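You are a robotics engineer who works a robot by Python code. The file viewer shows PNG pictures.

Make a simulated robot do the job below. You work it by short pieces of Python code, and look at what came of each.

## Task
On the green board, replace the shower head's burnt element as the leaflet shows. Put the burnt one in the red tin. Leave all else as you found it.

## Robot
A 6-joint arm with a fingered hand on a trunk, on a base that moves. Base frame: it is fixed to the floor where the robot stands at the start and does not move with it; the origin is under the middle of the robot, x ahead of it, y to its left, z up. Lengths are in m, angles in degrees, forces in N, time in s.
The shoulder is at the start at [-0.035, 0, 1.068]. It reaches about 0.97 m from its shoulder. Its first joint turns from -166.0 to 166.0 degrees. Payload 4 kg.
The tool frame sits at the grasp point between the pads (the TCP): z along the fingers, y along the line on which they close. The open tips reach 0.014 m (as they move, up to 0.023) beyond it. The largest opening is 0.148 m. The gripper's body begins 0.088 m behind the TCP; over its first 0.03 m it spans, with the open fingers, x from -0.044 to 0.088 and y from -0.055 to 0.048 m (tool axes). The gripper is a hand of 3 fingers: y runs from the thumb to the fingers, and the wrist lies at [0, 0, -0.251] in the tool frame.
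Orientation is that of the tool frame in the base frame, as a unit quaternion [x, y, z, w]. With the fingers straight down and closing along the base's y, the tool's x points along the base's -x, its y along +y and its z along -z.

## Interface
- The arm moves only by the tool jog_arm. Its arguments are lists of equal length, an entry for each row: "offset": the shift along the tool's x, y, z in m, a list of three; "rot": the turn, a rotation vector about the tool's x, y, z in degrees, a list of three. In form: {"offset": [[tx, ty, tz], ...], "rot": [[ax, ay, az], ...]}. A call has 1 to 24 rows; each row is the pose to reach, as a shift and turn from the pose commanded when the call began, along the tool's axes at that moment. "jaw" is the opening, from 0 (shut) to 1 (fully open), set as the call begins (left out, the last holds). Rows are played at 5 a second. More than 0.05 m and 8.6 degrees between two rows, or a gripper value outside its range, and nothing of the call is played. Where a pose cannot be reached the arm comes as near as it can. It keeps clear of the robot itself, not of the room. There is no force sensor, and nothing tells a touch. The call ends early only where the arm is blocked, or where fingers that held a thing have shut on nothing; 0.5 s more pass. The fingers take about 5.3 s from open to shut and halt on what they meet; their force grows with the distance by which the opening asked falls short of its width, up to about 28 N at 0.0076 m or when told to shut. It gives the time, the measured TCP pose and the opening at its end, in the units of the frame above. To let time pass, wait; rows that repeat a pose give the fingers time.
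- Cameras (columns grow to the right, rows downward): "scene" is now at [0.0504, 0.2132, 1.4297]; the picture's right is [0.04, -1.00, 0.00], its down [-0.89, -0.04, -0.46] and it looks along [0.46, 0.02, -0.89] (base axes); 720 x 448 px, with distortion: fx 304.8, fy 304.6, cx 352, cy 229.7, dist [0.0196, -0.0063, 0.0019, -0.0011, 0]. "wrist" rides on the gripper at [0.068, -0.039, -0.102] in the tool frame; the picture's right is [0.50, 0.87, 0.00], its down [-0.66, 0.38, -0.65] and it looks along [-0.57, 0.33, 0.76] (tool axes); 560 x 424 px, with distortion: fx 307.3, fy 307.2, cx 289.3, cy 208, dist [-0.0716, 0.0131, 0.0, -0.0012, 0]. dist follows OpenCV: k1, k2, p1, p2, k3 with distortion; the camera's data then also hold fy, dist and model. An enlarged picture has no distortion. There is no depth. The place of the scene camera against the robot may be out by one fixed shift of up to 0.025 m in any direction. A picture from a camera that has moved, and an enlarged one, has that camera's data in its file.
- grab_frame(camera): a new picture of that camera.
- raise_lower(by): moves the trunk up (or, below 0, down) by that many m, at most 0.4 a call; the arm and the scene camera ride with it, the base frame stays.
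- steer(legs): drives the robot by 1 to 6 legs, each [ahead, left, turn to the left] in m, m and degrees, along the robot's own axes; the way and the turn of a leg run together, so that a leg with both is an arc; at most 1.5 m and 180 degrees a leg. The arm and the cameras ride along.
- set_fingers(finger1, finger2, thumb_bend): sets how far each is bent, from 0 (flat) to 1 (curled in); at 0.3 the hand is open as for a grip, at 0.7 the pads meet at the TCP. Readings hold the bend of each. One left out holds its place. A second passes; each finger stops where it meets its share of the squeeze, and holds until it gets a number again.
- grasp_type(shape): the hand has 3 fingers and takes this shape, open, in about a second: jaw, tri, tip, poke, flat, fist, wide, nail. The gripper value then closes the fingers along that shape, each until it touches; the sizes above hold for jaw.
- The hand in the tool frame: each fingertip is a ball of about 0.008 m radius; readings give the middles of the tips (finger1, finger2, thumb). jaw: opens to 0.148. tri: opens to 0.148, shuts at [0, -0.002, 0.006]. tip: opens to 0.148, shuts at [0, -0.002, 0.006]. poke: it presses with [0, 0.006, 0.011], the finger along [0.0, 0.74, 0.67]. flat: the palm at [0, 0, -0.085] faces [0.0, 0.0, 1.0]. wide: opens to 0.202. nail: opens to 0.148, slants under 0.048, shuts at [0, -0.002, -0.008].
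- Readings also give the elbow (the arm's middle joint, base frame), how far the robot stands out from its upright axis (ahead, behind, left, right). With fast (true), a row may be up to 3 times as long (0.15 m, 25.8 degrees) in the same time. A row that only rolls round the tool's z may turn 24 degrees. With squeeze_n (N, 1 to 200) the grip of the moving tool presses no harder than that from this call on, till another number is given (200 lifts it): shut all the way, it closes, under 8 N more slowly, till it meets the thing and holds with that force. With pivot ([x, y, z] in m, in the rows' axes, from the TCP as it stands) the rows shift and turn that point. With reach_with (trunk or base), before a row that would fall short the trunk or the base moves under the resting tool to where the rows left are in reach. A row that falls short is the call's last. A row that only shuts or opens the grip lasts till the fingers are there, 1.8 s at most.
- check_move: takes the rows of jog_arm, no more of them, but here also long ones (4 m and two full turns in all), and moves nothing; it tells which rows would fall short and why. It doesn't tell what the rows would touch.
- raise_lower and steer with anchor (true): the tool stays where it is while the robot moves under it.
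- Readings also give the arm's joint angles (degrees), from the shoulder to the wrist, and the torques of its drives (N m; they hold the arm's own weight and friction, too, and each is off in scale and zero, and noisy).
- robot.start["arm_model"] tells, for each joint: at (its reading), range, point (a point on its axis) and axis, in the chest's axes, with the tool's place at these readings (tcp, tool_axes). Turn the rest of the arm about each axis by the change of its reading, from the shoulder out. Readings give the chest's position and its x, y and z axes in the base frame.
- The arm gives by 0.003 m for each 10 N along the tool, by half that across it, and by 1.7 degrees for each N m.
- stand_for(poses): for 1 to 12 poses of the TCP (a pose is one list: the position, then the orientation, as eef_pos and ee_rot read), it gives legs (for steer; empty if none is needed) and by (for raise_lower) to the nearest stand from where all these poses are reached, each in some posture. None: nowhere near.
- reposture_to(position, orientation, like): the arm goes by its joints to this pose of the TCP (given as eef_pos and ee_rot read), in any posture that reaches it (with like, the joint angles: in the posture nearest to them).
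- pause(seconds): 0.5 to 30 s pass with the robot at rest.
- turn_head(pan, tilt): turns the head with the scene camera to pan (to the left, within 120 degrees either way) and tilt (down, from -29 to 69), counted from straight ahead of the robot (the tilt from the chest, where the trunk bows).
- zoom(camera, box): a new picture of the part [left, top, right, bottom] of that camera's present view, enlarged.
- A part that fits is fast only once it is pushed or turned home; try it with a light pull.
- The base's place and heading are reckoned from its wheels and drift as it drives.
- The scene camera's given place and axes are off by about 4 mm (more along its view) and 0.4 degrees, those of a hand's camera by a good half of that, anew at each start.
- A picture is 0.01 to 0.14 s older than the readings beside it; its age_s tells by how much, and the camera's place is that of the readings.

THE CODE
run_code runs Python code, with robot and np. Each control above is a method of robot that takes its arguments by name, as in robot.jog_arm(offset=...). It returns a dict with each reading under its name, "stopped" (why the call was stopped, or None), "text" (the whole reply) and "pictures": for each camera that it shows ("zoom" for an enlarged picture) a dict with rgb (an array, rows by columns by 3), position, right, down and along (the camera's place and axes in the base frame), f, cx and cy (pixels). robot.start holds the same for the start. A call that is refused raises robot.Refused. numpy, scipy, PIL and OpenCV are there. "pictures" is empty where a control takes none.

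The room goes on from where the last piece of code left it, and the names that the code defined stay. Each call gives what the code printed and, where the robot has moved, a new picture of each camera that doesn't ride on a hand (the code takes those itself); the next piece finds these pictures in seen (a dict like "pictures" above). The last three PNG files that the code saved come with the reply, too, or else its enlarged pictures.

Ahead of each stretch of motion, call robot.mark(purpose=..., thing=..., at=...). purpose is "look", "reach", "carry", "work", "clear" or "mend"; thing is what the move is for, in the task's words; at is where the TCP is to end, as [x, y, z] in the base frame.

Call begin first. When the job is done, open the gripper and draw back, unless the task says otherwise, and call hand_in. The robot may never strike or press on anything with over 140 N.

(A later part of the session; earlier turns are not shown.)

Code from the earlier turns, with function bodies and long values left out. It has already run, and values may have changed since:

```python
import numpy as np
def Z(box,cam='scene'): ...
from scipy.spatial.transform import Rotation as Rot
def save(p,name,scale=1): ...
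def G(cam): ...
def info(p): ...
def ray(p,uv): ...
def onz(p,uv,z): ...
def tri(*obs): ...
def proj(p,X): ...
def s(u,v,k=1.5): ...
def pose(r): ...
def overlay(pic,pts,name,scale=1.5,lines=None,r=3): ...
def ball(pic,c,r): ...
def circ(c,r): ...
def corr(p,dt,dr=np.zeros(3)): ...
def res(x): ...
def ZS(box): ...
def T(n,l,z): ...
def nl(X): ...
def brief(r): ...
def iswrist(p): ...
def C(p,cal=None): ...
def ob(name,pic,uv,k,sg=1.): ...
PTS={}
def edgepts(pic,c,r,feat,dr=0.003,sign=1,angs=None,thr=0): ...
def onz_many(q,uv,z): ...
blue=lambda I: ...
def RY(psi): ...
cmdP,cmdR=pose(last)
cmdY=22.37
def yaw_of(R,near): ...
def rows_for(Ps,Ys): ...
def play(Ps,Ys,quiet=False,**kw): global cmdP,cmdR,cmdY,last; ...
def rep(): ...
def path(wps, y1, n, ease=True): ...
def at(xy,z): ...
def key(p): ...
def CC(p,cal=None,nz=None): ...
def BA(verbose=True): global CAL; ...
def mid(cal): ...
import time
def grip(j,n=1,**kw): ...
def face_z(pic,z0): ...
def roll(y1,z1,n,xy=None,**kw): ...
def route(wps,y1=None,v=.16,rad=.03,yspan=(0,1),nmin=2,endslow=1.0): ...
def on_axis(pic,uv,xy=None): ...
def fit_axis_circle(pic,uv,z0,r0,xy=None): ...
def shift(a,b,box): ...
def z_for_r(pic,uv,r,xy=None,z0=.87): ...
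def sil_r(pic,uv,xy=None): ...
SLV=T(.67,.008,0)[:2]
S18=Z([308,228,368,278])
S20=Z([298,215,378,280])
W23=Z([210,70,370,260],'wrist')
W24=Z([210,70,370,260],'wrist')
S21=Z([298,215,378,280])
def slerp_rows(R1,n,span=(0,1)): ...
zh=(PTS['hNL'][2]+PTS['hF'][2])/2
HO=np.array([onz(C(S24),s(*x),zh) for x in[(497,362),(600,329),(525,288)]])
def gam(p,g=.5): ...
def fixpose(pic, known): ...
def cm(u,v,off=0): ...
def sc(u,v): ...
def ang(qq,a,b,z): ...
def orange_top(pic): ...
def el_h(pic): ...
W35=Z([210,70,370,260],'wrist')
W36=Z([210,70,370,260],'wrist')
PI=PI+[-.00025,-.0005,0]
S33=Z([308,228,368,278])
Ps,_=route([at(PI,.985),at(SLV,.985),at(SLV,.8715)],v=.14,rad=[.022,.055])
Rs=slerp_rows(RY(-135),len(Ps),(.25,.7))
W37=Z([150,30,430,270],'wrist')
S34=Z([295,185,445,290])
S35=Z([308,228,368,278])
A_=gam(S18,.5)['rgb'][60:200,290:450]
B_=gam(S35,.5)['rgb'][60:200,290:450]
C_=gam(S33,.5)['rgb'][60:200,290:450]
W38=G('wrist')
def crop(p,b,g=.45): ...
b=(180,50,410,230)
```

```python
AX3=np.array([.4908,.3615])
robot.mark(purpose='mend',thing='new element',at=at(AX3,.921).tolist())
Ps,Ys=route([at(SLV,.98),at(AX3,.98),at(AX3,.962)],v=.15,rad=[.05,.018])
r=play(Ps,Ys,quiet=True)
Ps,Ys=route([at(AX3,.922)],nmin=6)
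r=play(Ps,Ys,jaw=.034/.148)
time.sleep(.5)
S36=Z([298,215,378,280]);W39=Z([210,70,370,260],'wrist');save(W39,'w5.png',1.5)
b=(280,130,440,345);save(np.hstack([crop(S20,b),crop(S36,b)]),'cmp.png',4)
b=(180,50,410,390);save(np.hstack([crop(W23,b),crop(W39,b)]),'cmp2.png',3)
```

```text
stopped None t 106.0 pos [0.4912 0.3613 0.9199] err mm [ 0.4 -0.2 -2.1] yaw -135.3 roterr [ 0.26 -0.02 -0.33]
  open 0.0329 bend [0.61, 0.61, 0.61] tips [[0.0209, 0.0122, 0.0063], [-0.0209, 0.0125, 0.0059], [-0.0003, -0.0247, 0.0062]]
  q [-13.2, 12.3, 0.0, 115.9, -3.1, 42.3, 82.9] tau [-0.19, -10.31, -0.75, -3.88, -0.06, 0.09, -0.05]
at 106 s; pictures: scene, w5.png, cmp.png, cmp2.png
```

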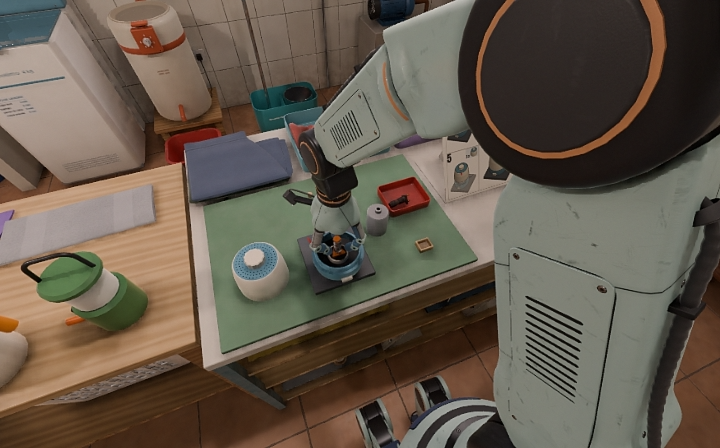

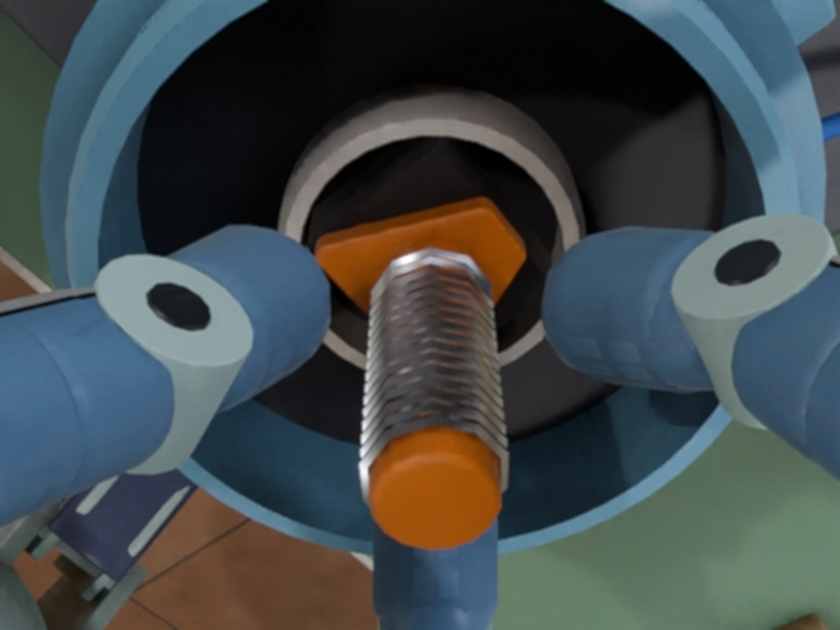

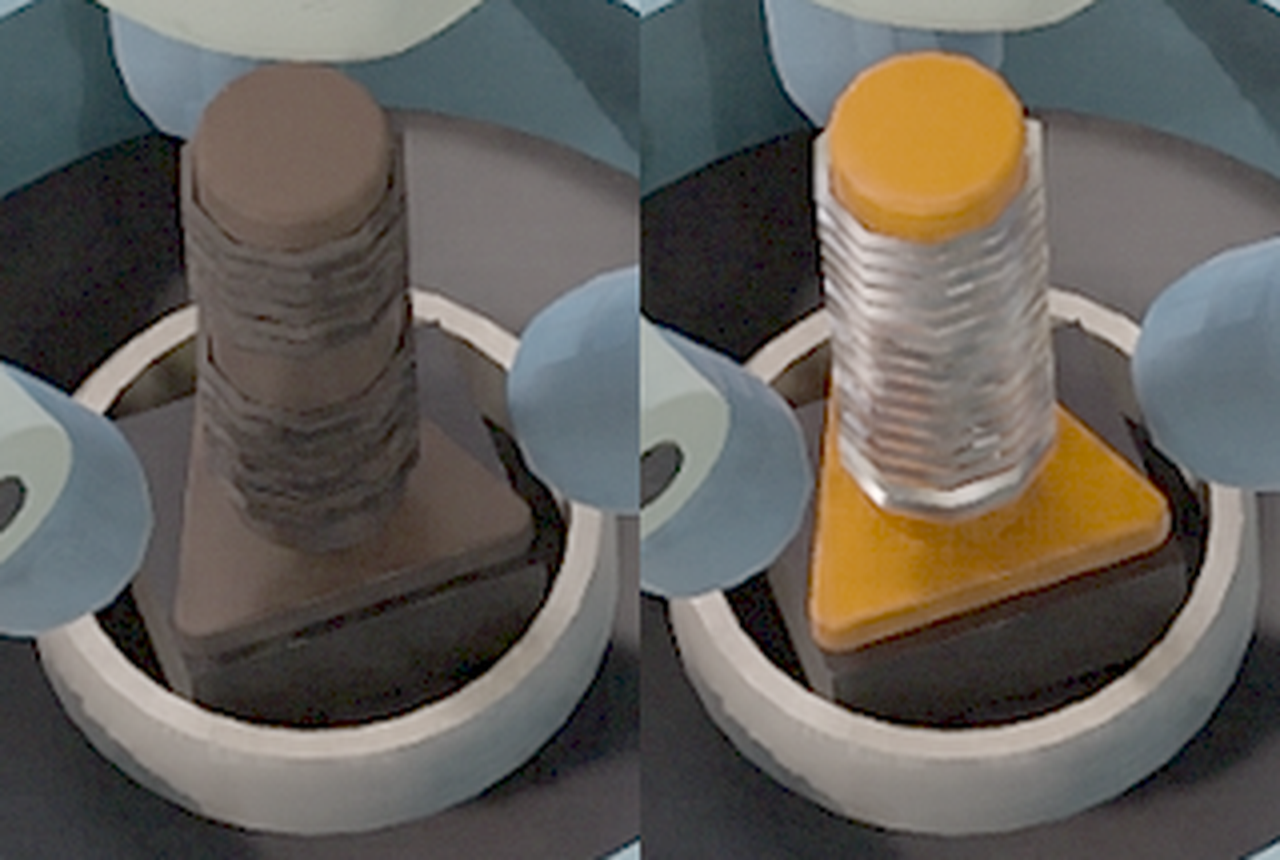

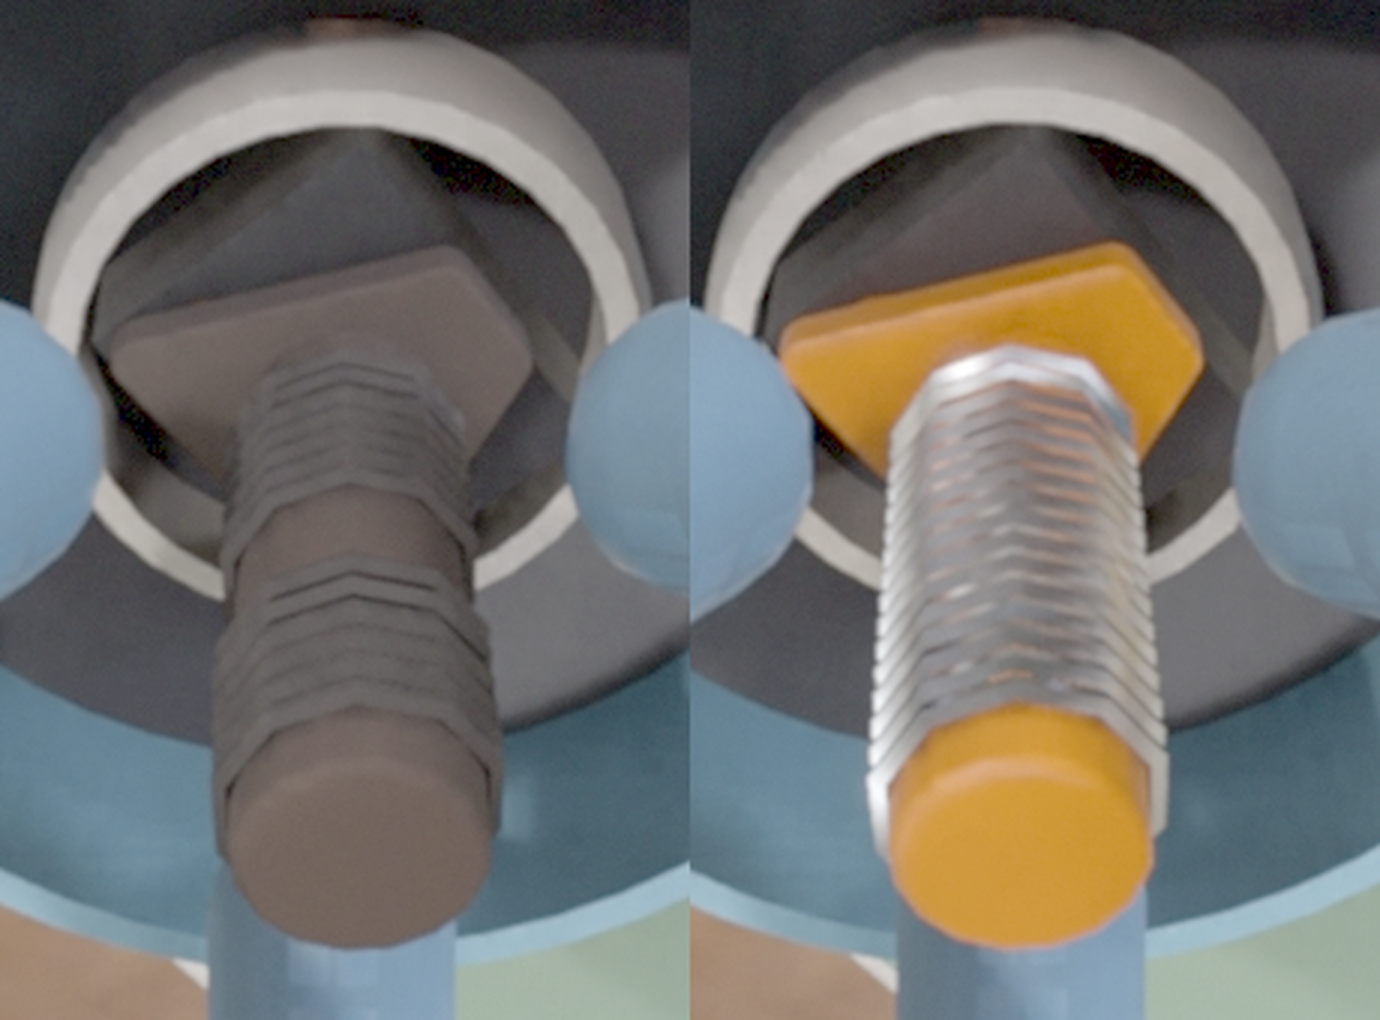

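```python
r=grip(0)
W40=Z([210,70,370,260],'wrist')
r=play([at(AX3,z) for z in (.924,.928,.934,.940,.944,.946)],[cmdY]*6)
time.sleep(.6)
S37=Z([322,222,356,264]);W41=Z([255,95,335,175],'wrist');W42=Z([210,70,370,260],'wrist')
save(gam(S37,.6)['rgb'][:,150:570],'s3.png',2.2);save(gam(W41,.6),'w5.png',2);save(W42,'w4.png',1.5)
```

```text
stopped None t 107.4 pos [0.4911 0.3612 0.9199] err mm [ 0.3 -0.3 -2.1] yaw -135.3 roterr [ 0.26 -0.02 -0.33]
  open 0.0146 bend [0.67, 0.68, 0.66] tips [[0.0115, 0.0073, 0.0042], [-0.011, 0.0072, 0.005], [-0.0001, -0.0137, 0.005]]
  q [-13.2, 12.2, 0.0, 115.9, -3.1, 42.2, 82.9] tau [-0.5, -10.15, -0.43, -3.94, -0.09, 0.02, -0.09]
stopped None t 109.1 pos [0.4898 0.3595 0.9458] err mm [-1.  -2.  -0.2] yaw -135.3 roterr [ 0.26 -0.02 -0.33]
  open 0.0146 bend [0.67, 0.68, 0.66] tips [[0.0125, 0.0069, 0.0049], [-0.011, 0.0072, 0.005], [-0.0001, -0.0137, 0.005]]
  q [-13.4, 9.6, 0.0, 114.9, -2.9, 45.8, 82.8] tau [-0.23, -10.07, -0.19, -4.59, -0.02, 0.17, -0.12]
at 109 s; pictures: scene, s3.png, w5.png, w4.png
```

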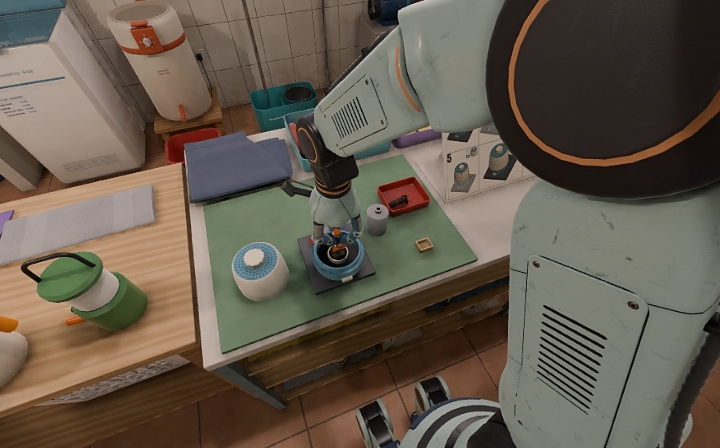

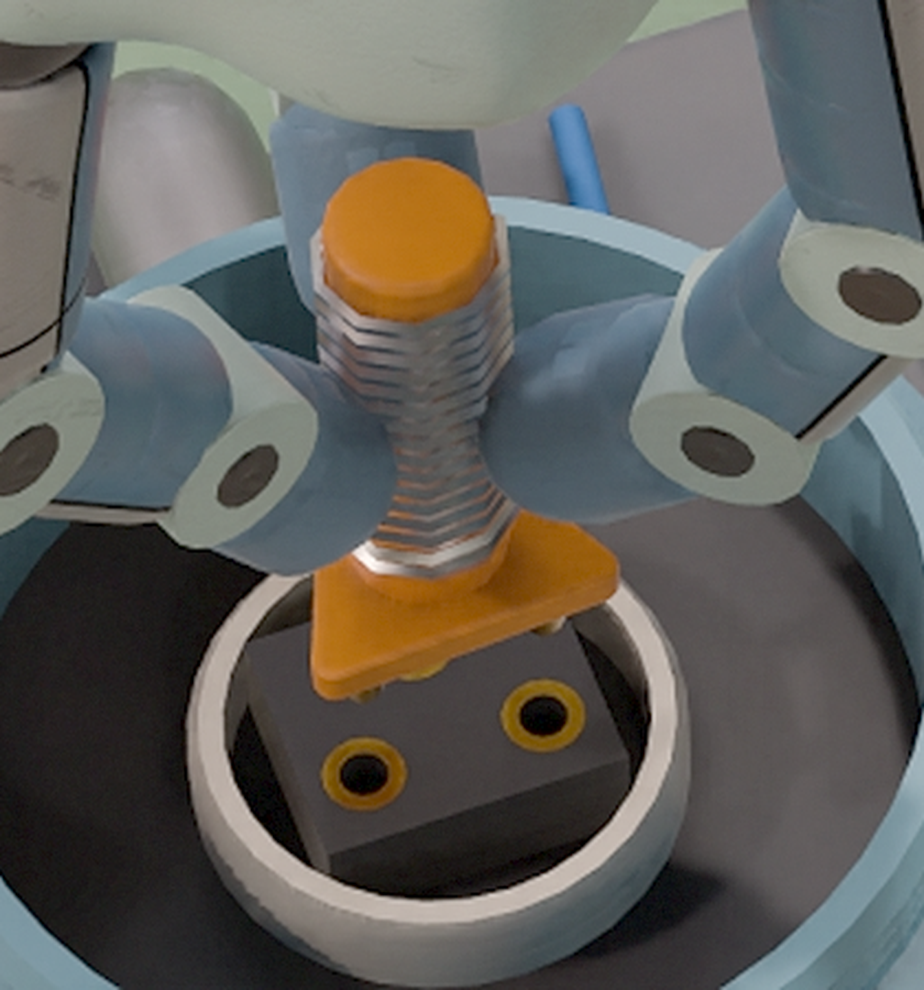

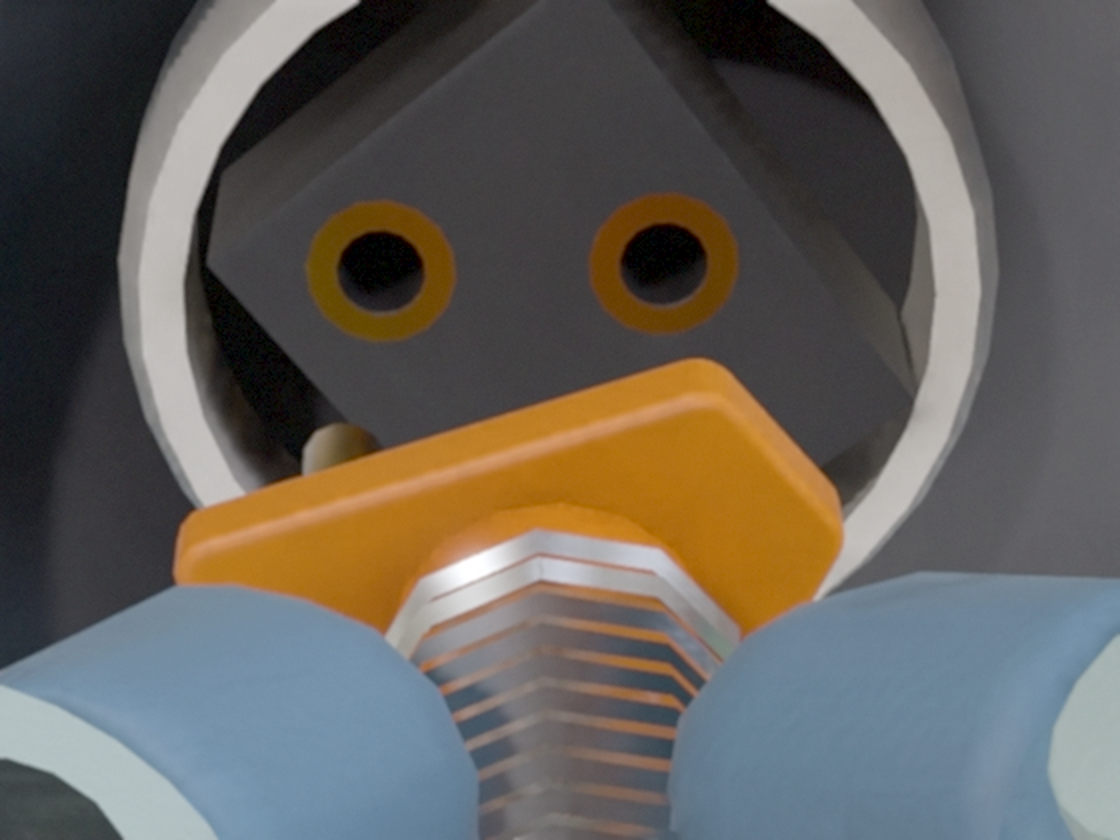

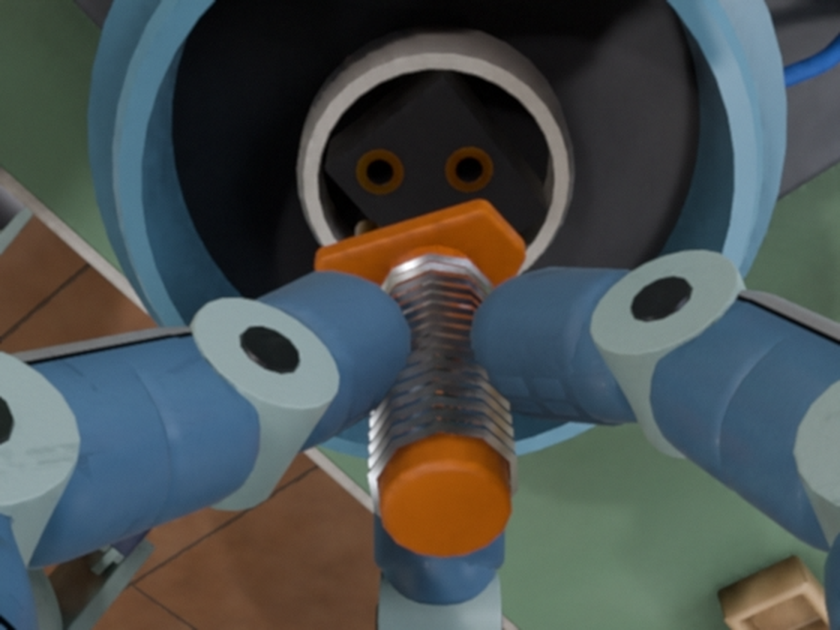

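```python
q=fixpose(W41,[(HO[0],s(381,271,2)),(HO[2],s(664,263,2))])
pNL,e=tri((q,s(340,455,2)),(C(S37),sc(367,688)));print('NL',(pNL-HO[0])*1000,e)
pNR=onz(C(S37),sc(548,620),pNL[2]);print('NR',(pNR-HO[1])*1000)
q2=dict(C(W42));q2['position']=q['position']
tp,e=tri((q2,s(445,510)),(C(S37),sc(408,225)));print('top',(tp-PTS['oldtop'])*1000,e)
zf=pNL[2]+.010
ya=ang(C(S37),sc(608,601),sc(339,699),zf)-90-23.15;yb=ang(q,s(205,506,2),s(688,359,2),zf)-.3;print(ya,yb)
dyaw=(ya+yb)/2
axis0=at(PTS['oldtop'],0);m=(HO[0]+HO[1])/2-axis0;m[2]=0
dp=(pNL+pNR)/2-Rot.from_euler('z',dyaw,degrees=True).apply(m)-axis0;dtp=tp-PTS['oldtop']
tilt=(dtp[:2]-dp[:2])/.060;print('axis at pins',dp[:2]*1000,'tilt deg',np.degrees(tilt))
dt_=dtp[:2]*.8+dp[:2]*.2
P1=cmdP+[-dt_[0],-dt_[1],-(pNL[2]-zh)+.0035];R1=Rot.from_rotvec([tilt[1],-tilt[0],0])*RY(cmdY-dyaw)
print(P1)
Ps,_=route([P1],nmin=5);r=play(Ps,slerp_rows(R1,5))
time.sleep(.7)
S38=Z([322,222,356,264]);W43=Z([255,95,335,175],'wrist');W44=Z([210,70,370,260],'wrist')
save(gam(S38,.6)['rgb'][:,150:570],'s3.png',2.2);save(gam(W43,.6),'w5.png',2)
```

```text
NL [-1.7718 -1.1126 17.8835] [0.00017124491045216895, 0.00017124491045222563]
NR [-0.6156 -0.909  17.8835]
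top [-0.8668 -0.5498 28.1124] [0.00019895987686000994, 0.00019895987686002558]
2.7513050530977736 2.964984669679751
axis at pins [-1.3053 -0.7537] tilt deg [0.4188 0.1948]
[0.4918 0.3621 0.9316]
stopped None t 110.4 pos [0.4915 0.3616 0.9291] err mm [-0.3 -0.5 -2.5] yaw -137.9 roterr [ 0.04  0.14 -0.05]
  open 0.0146 bend [0.67, 0.68, 0.66] tips [[0.0125, 0.0069, 0.0049], [-0.011, 0.0072, 0.005], [-0.0001, -0.0137, 0.005]]
  q [-13.4, 11.3, 0.0, 115.5, -3.4, 43.3, 85.9] tau [-0.43, -10.22, -0.43, -3.84, -0.12, 0.09, -0.04]
at 110 s; pictures: scene, s3.png, w5.png
```

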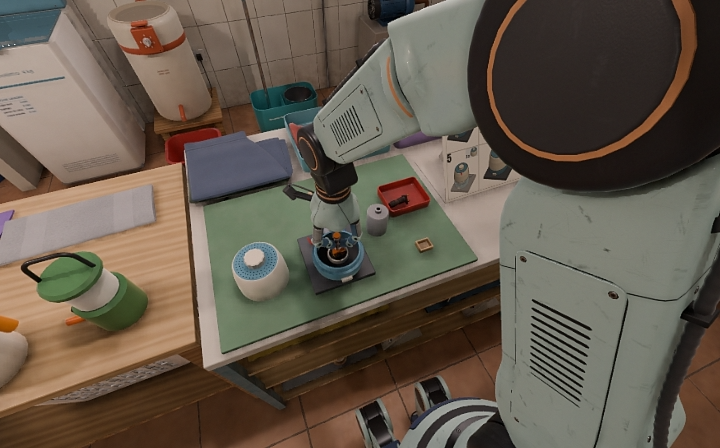

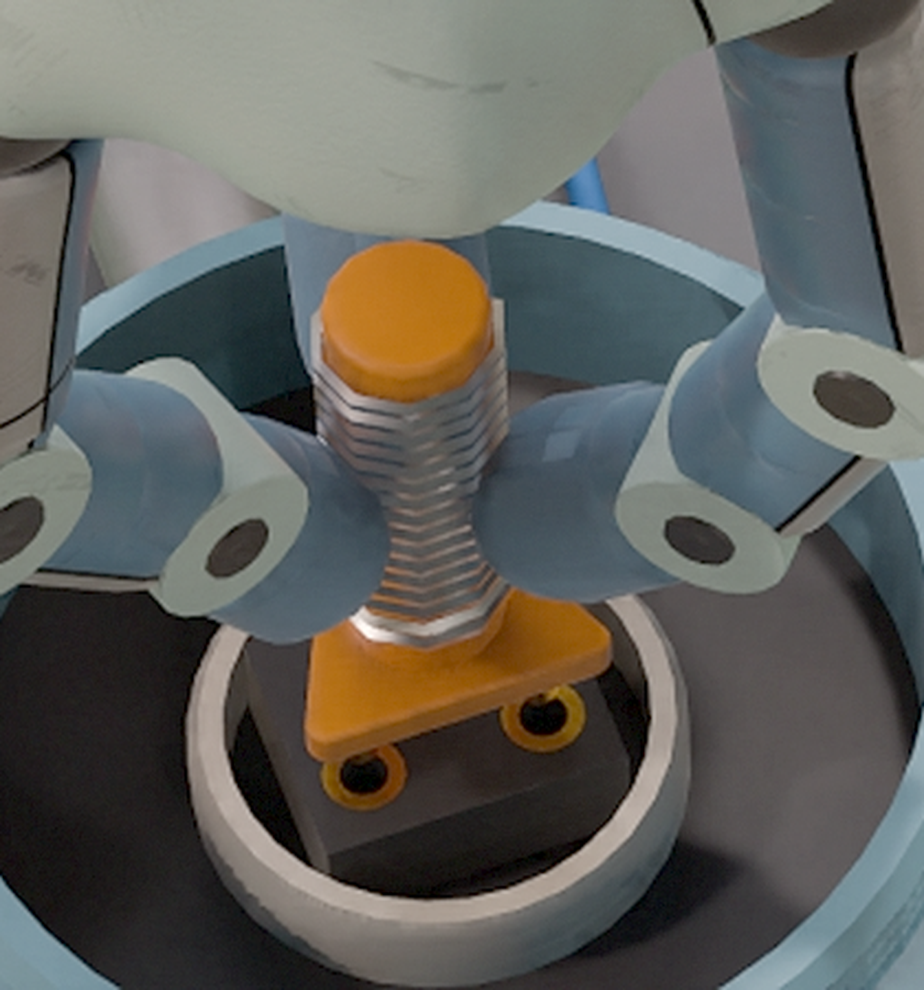

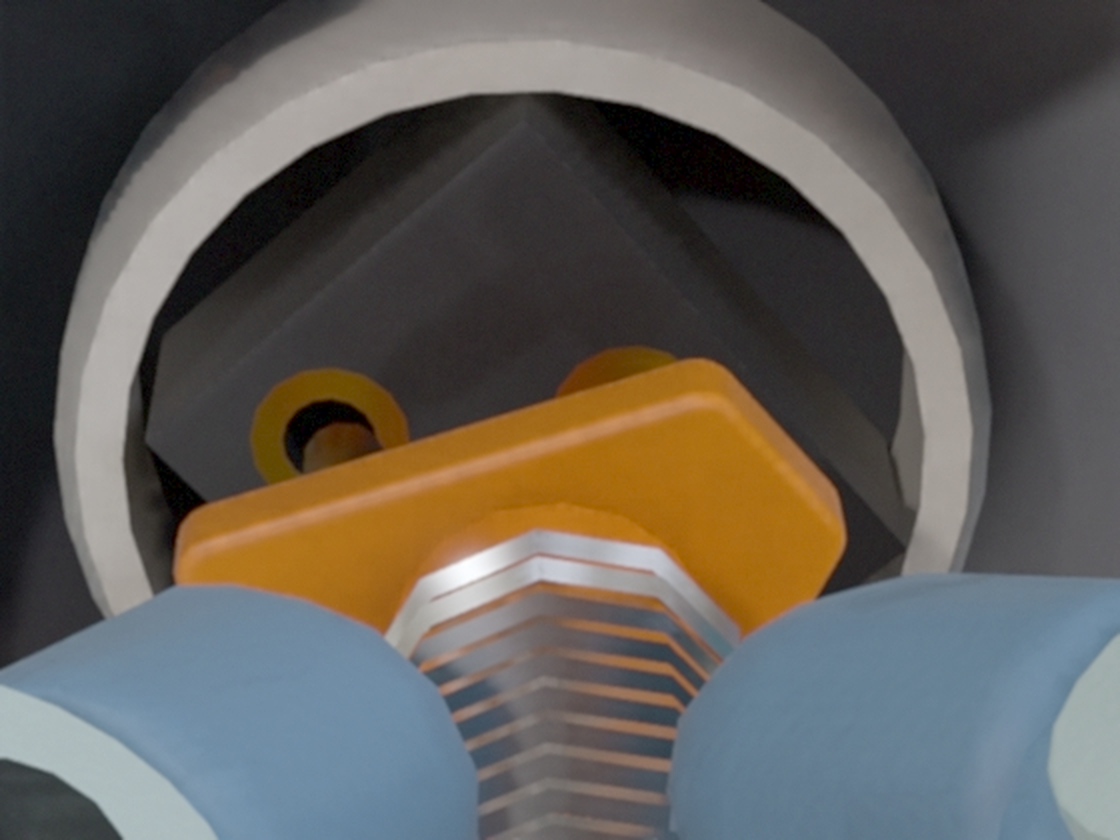

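```python
q=fixpose(W43,[(HO[0],s(329,440,2)),(HO[2],s(630,418,2))])
pNL,e=tri((q,s(340,455,2)),(C(S38),sc(360,748)));dd=pNL-HO[0];print('NL',dd*1000,e)
PI=cmdP-[dd[0],dd[1],0];zs=cmdP[2]-dd[2]-.0103;print('seat z',zs)
robot.mark(purpose='work',thing='new element',at=at(PI,zs).tolist())
r=play([at(PI,zs+d) for d in (.0125,.011,.009,.006,.003,.001,-.001,-.003,-.005,-.007,-.008)],[cmdR]*11)
time.sleep(.4)
S39=Z([298,215,378,280]);W45=Z([210,70,370,260],'wrist')
b=(280,130,440,345);save(np.hstack([crop(S20,b),crop(S39,b)]),'cmp.png',4);save(W45,'w4.png',1.5)
```

```text
NL [0.8526 0.3022 2.8478] [0.00010642759092698358, 0.00010642759092685767]
seat z 0.9184686370522537
stopped None t 112.9 pos [0.4915 0.36   0.9176] err mm [ 0.6 -1.8  7.1] yaw -137.8 roterr [ 0.05 -0.22  0.06]
  open 0.0155 bend [0.68, 0.68, 0.66] tips [[0.0107, 0.0071, 0.0051], [-0.011, 0.0072, 0.005], [-0.0004, -0.0125, 0.0037]]
  q [-13.5, 12.6, 0.0, 116.3, -3.8, 41.1, 86.4] tau [-0.87, -3.2, -0.58, -0.71, 0.57, -0.47, -0.13]
at 113 s; pictures: scene, cmp.png, w4.png
```

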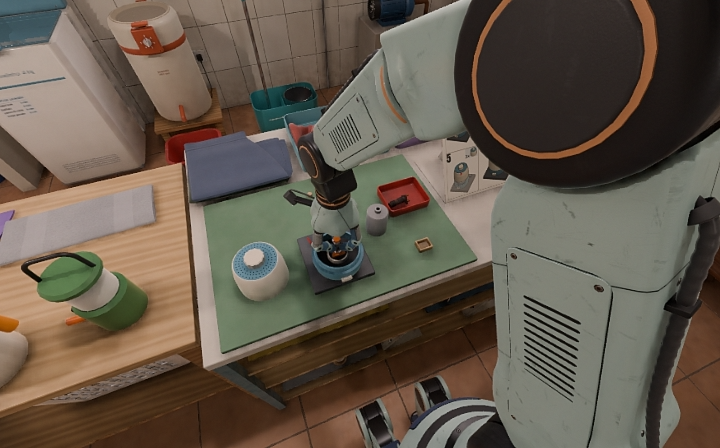

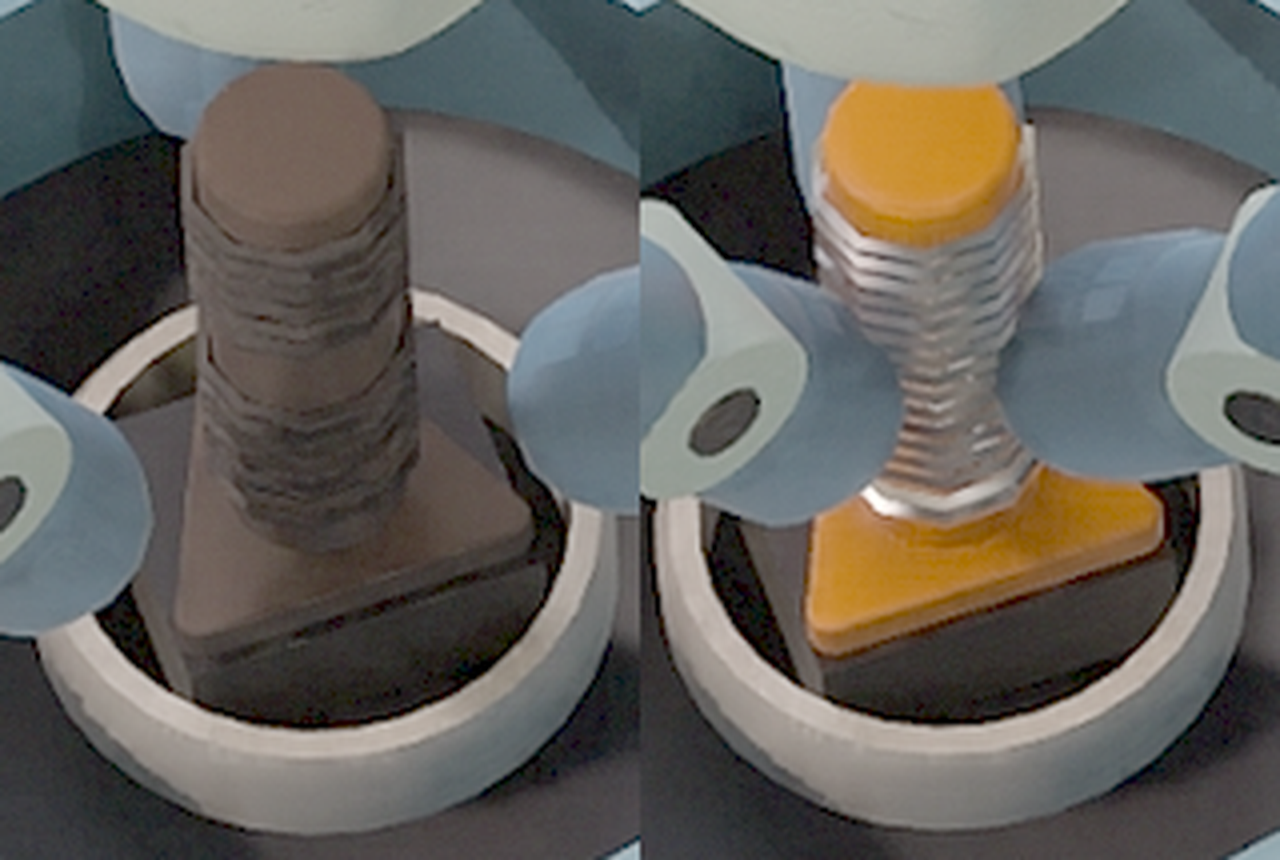

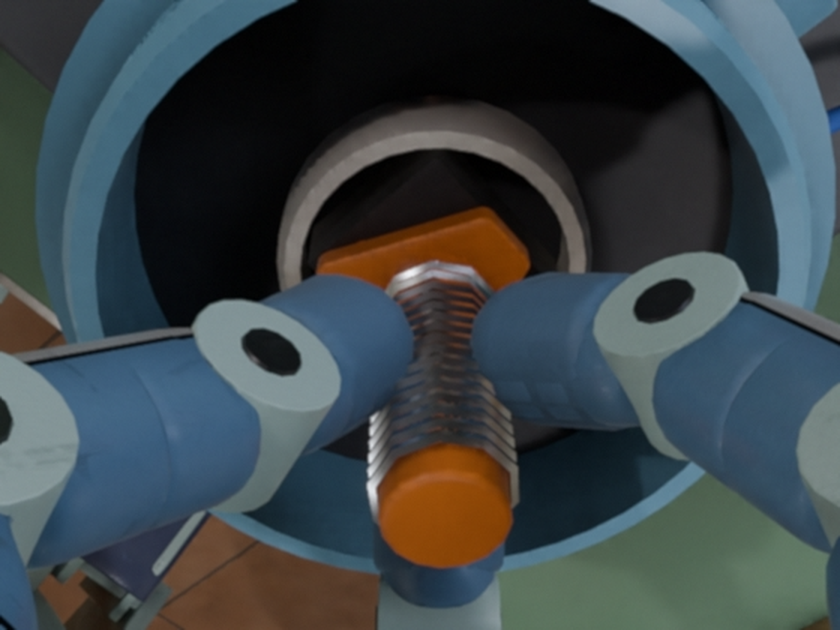

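```python
r=play([at(PI,z) for z in (.914,.917,.9195,.9205)],[cmdR]*4)
time.sleep(1.0)
S40=Z([298,215,378,280]);W46=Z([210,70,370,260],'wrist')
save(np.hstack([crop(S20,b),crop(S40,b)]),'cmp.png',4);save(W46,'w4.png',1.5)
def rel(a,b_): 
    h=np.array(shift(a,b_,(200,320,520,440))[0]);return 'housing',h,'foot rel',np.array(shift(a,b_,(318,258,418,305))[0])-h
print(rel(S39,S40),rel(S36,S40))
```

```text
stopped None t 113.9 pos [0.492  0.3609 0.9183] err mm [ 1.1 -0.9 -2.2] yaw -137.9 roterr [ 0.04  0.14 -0.05]
  open 0.0149 bend [0.68, 0.68, 0.66] tips [[0.0107, 0.0071, 0.0051], [-0.011, 0.0072, 0.005], [0.0001, -0.0132, 0.0054]]
  q [-13.3, 12.4, 0.0, 116.2, -3.6, 41.6, 86.0] tau [0.22, -10.79, -0.58, -4.79, -0.07, -0.02, -0.16]
('housing', array([2.1518, 0.9643]), 'foot rel', array([ 0.0599, -0.4975])) ('housing', array([ 0.0705, -0.6309]), 'foot rel', array([-26.2821, -11.3625]))
at 114 s; pictures: scene, cmp.png, w4.png
```

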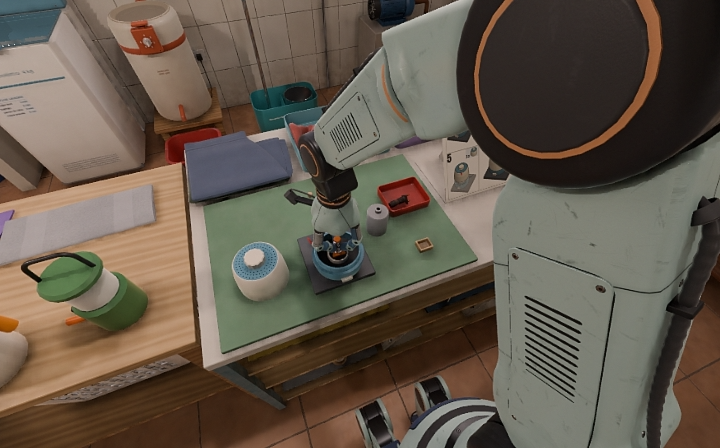

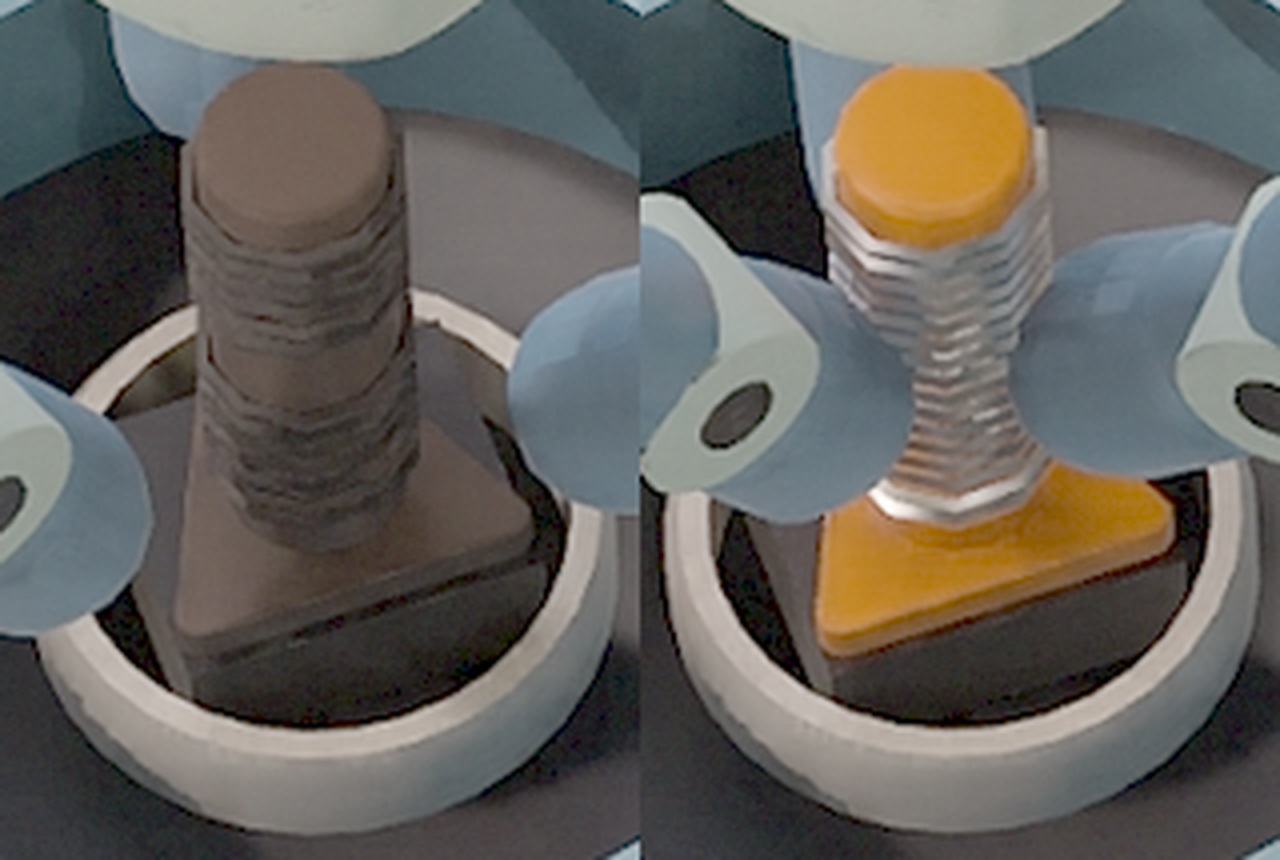

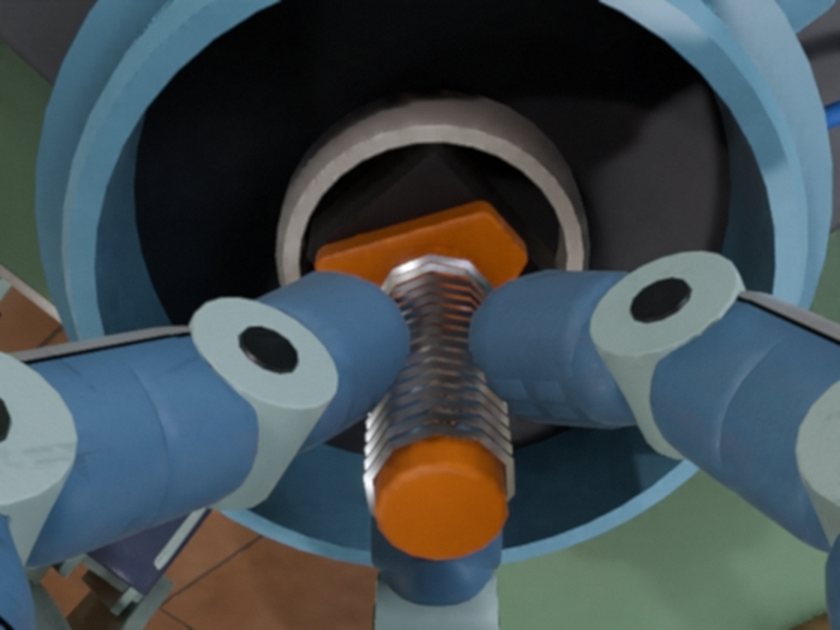

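```python
robot.mark(purpose='clear',thing='new element',at=at(PI,.98).tolist())
r=play([at(PI,.9175)],[cmdR],quiet=True)
r=play([cmdP],[cmdR],jaw=.034/.148)
time.sleep(1.0)
S41=Z([298,215,378,280]);W47=Z([210,70,370,260],'wrist')
save(np.hstack([crop(S20,b),crop(S41,b),crop(S36,b)]),'cmp.png',3.3);save(W47,'w4.png',1.5)
print(rel(S40,S41),shift(S36,S41,(318,138,392,205)),shift(S36,S41,(200,320,520,440)))
```

```text
stopped None t 115.6 pos [0.4907 0.3598 0.9163] err mm [-0.2 -2.  -1.2] yaw -137.9 roterr [-0.07  0.1  -0.05]
  open 0.0337 bend [0.61, 0.61, 0.61] tips [[0.0227, 0.0132, 0.0057], [-0.0215, 0.0137, 0.006], [-0.0003, -0.0258, 0.0059]]
  q [-13.3, 12.6, 0.0, 116.4, -3.6, 41.2, 86.0] tau [-0.17, -10.26, -0.6, -3.79, -0.01, 0.06, -0.09]
('housing', array([-0.0976,  0.5496]), 'foot rel', array([-0.1072, -0.0413])) ((1.7220654978719239, 1.990171811026066), 0.726041215967249) ((-0.016835625228878826, -0.07057838875422817), 0.9561744074026743)
at 116 s; pictures: scene, cmp.png, w4.png
```

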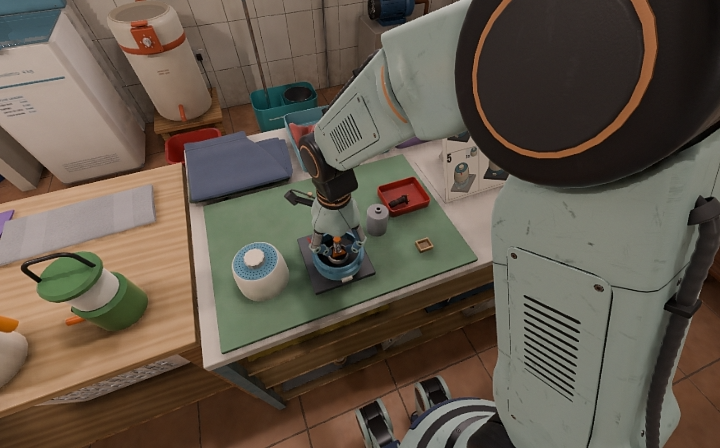

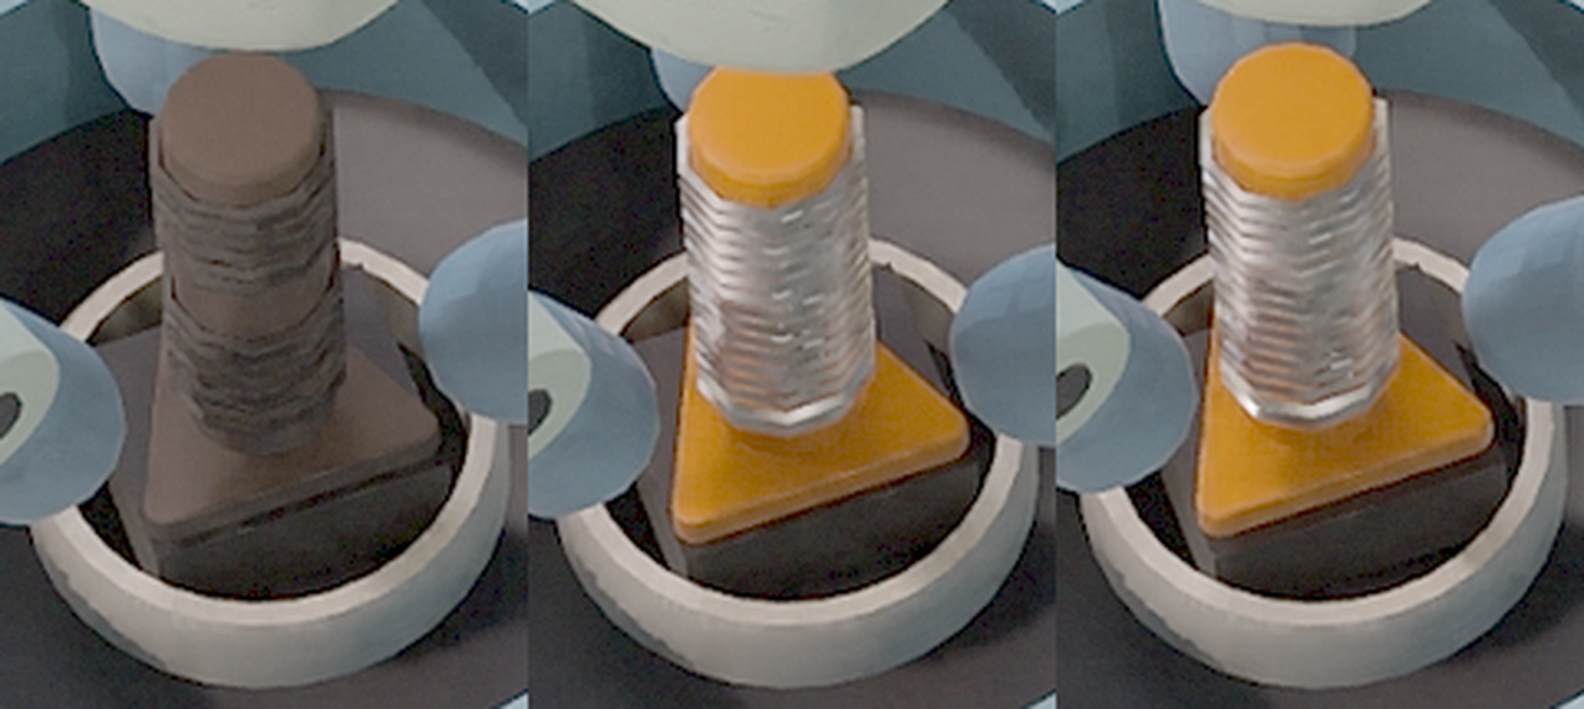

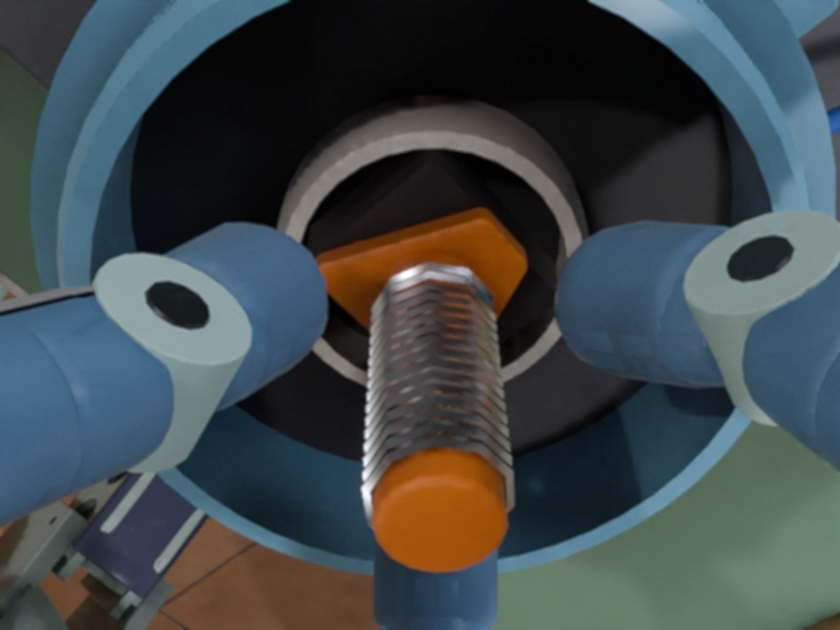

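```python
SLV2=SLV+[-.0018,.0002]
robot.mark(purpose='reach',thing='grey sleeve',at=at(SLV2,.872).tolist())
Ps,_=route([at(PI,.985),at(SLV2,.985),at(SLV2,.872)],v=.14,rad=[.022,.055])
Rs=slerp_rows(RY(-135),len(Ps),(.25,.7));Rs[-1]=-135.
r=play(Ps,Rs,jaw=.076/.148)
time.sleep(.5)
W48=Z([150,30,430,270],'wrist');save(W48,'w5.png',1.5)
S42=Z([308,228,368,278])
b2=(250,50,470,340);save(np.hstack([crop(S18,b2),crop(S42,b2),crop(S35,b2)]),'cmp.png',2.4)
print(shift(S35,S42,(300,60,400,140)),shift(S35,S42,(300,190,440,280)),shift(S35,S42,(60,60,230,260)))
```

```text
stopped None t 118.5 pos [0.6104 0.2705 0.8713] err mm [-0.5 -1.  -0.7] yaw -135.2 roterr [-0.11 -0.04 -0.23]
  open 0.0751 bend [0.5, 0.5, 0.5] tips [[0.0397, 0.0225, 0.0058], [-0.04, 0.023, 0.0062], [0.0002, -0.0455, 0.0054]]
  q [4.0, 24.7, 0.0, 103.9, 0.8, 41.5, 63.1] tau [0.35, -12.5, -0.59, -3.46, -0.11, 0.03, -0.13]
((1.8856733461448911, 2.8173913306408096), 0.8055328216552734) ((1.412838076322032, 2.106942804942676), 0.8549599094155395) ((0.02493019682593456, -0.2738292150763044), 0.9503014403449165)
at 118 s; pictures: scene, w5.png, cmp.png
```

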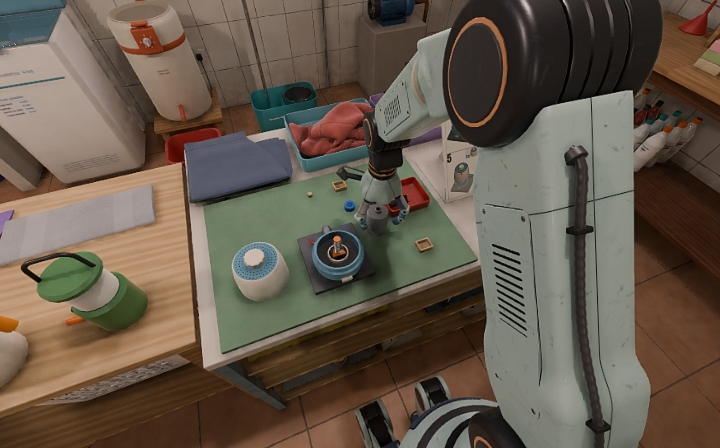

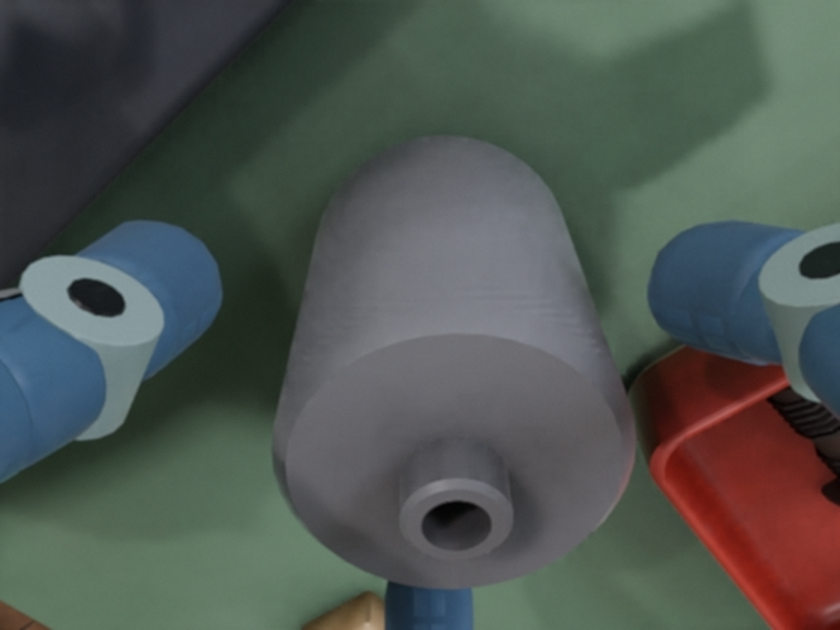

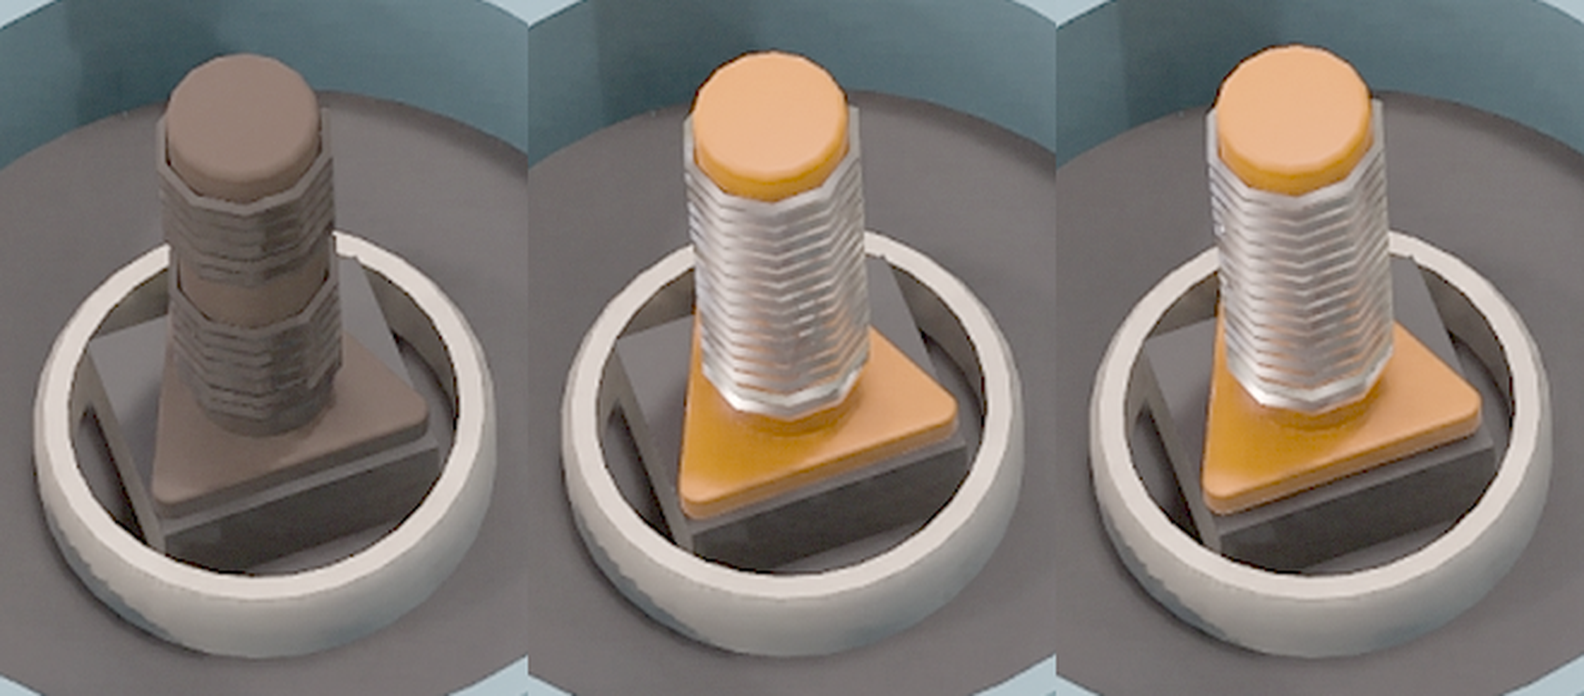

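```python
SLV3=SLV2+[.001,-.0003]
r=play([at(SLV3,.872)]*7,[cmdY]*7,jaw=0)
if 0.044<r['opening']<0.054:
    robot.mark(purpose='carry',thing='grey sleeve',at=at(AX3,.933).tolist())
    AX4=np.array([.4908,.3612])
    Ps,Ys=route([at(SLV3,1.04),at(AX4,1.04),at(AX4,.950)],v=.13,rad=[.06,.025])
    r=play(Ps,Ys)
    time.sleep(.7)
    S43=Z([295,200,385,290]);save(gam(S43,.7),'s3.png',1.5)
    W49=Z([150,30,430,270],'wrist');save(gam(W49,.7),'w5.png',1.5)
```

```text
stopped None t 120.1 pos [0.6107 0.27   0.8717] err mm [-1.2 -1.2 -0.3] yaw -135.2 roterr [-0.06 -0.15 -0.23]
  open 0.0492 bend [0.58, 0.57, 0.57] tips [[0.0253, 0.0158, 0.005], [-0.0283, 0.0161, 0.0049], [-0.0001, -0.0309, 0.0046]]
  q [4.0, 24.7, 0.0, 103.7, 0.9, 41.7, 63.0] tau [0.46, -12.25, -0.48, -4.16, -0.02, 0.09, -0.12]
stopped None t 123.8 pos [0.4907 0.3625 0.9479] err mm [-0.1  1.3 -2.1] yaw -135.2 roterr [-0.06 -0.15 -0.23]
  open 0.0492 bend [0.58, 0.57, 0.57] tips [[0.0272, 0.0151, 0.0052], [-0.0271, 0.0172, 0.0056], [-0.0001, -0.0309, 0.0046]]
  q [-13.6, 9.6, 0.0, 114.4, -3.4, 46.5, 83.4] tau [-0.76, -9.68, -0.49, -4.5, -0.17, 0.04, -0.02]
at 124 s; pictures: scene, s3.png, w5.png
```

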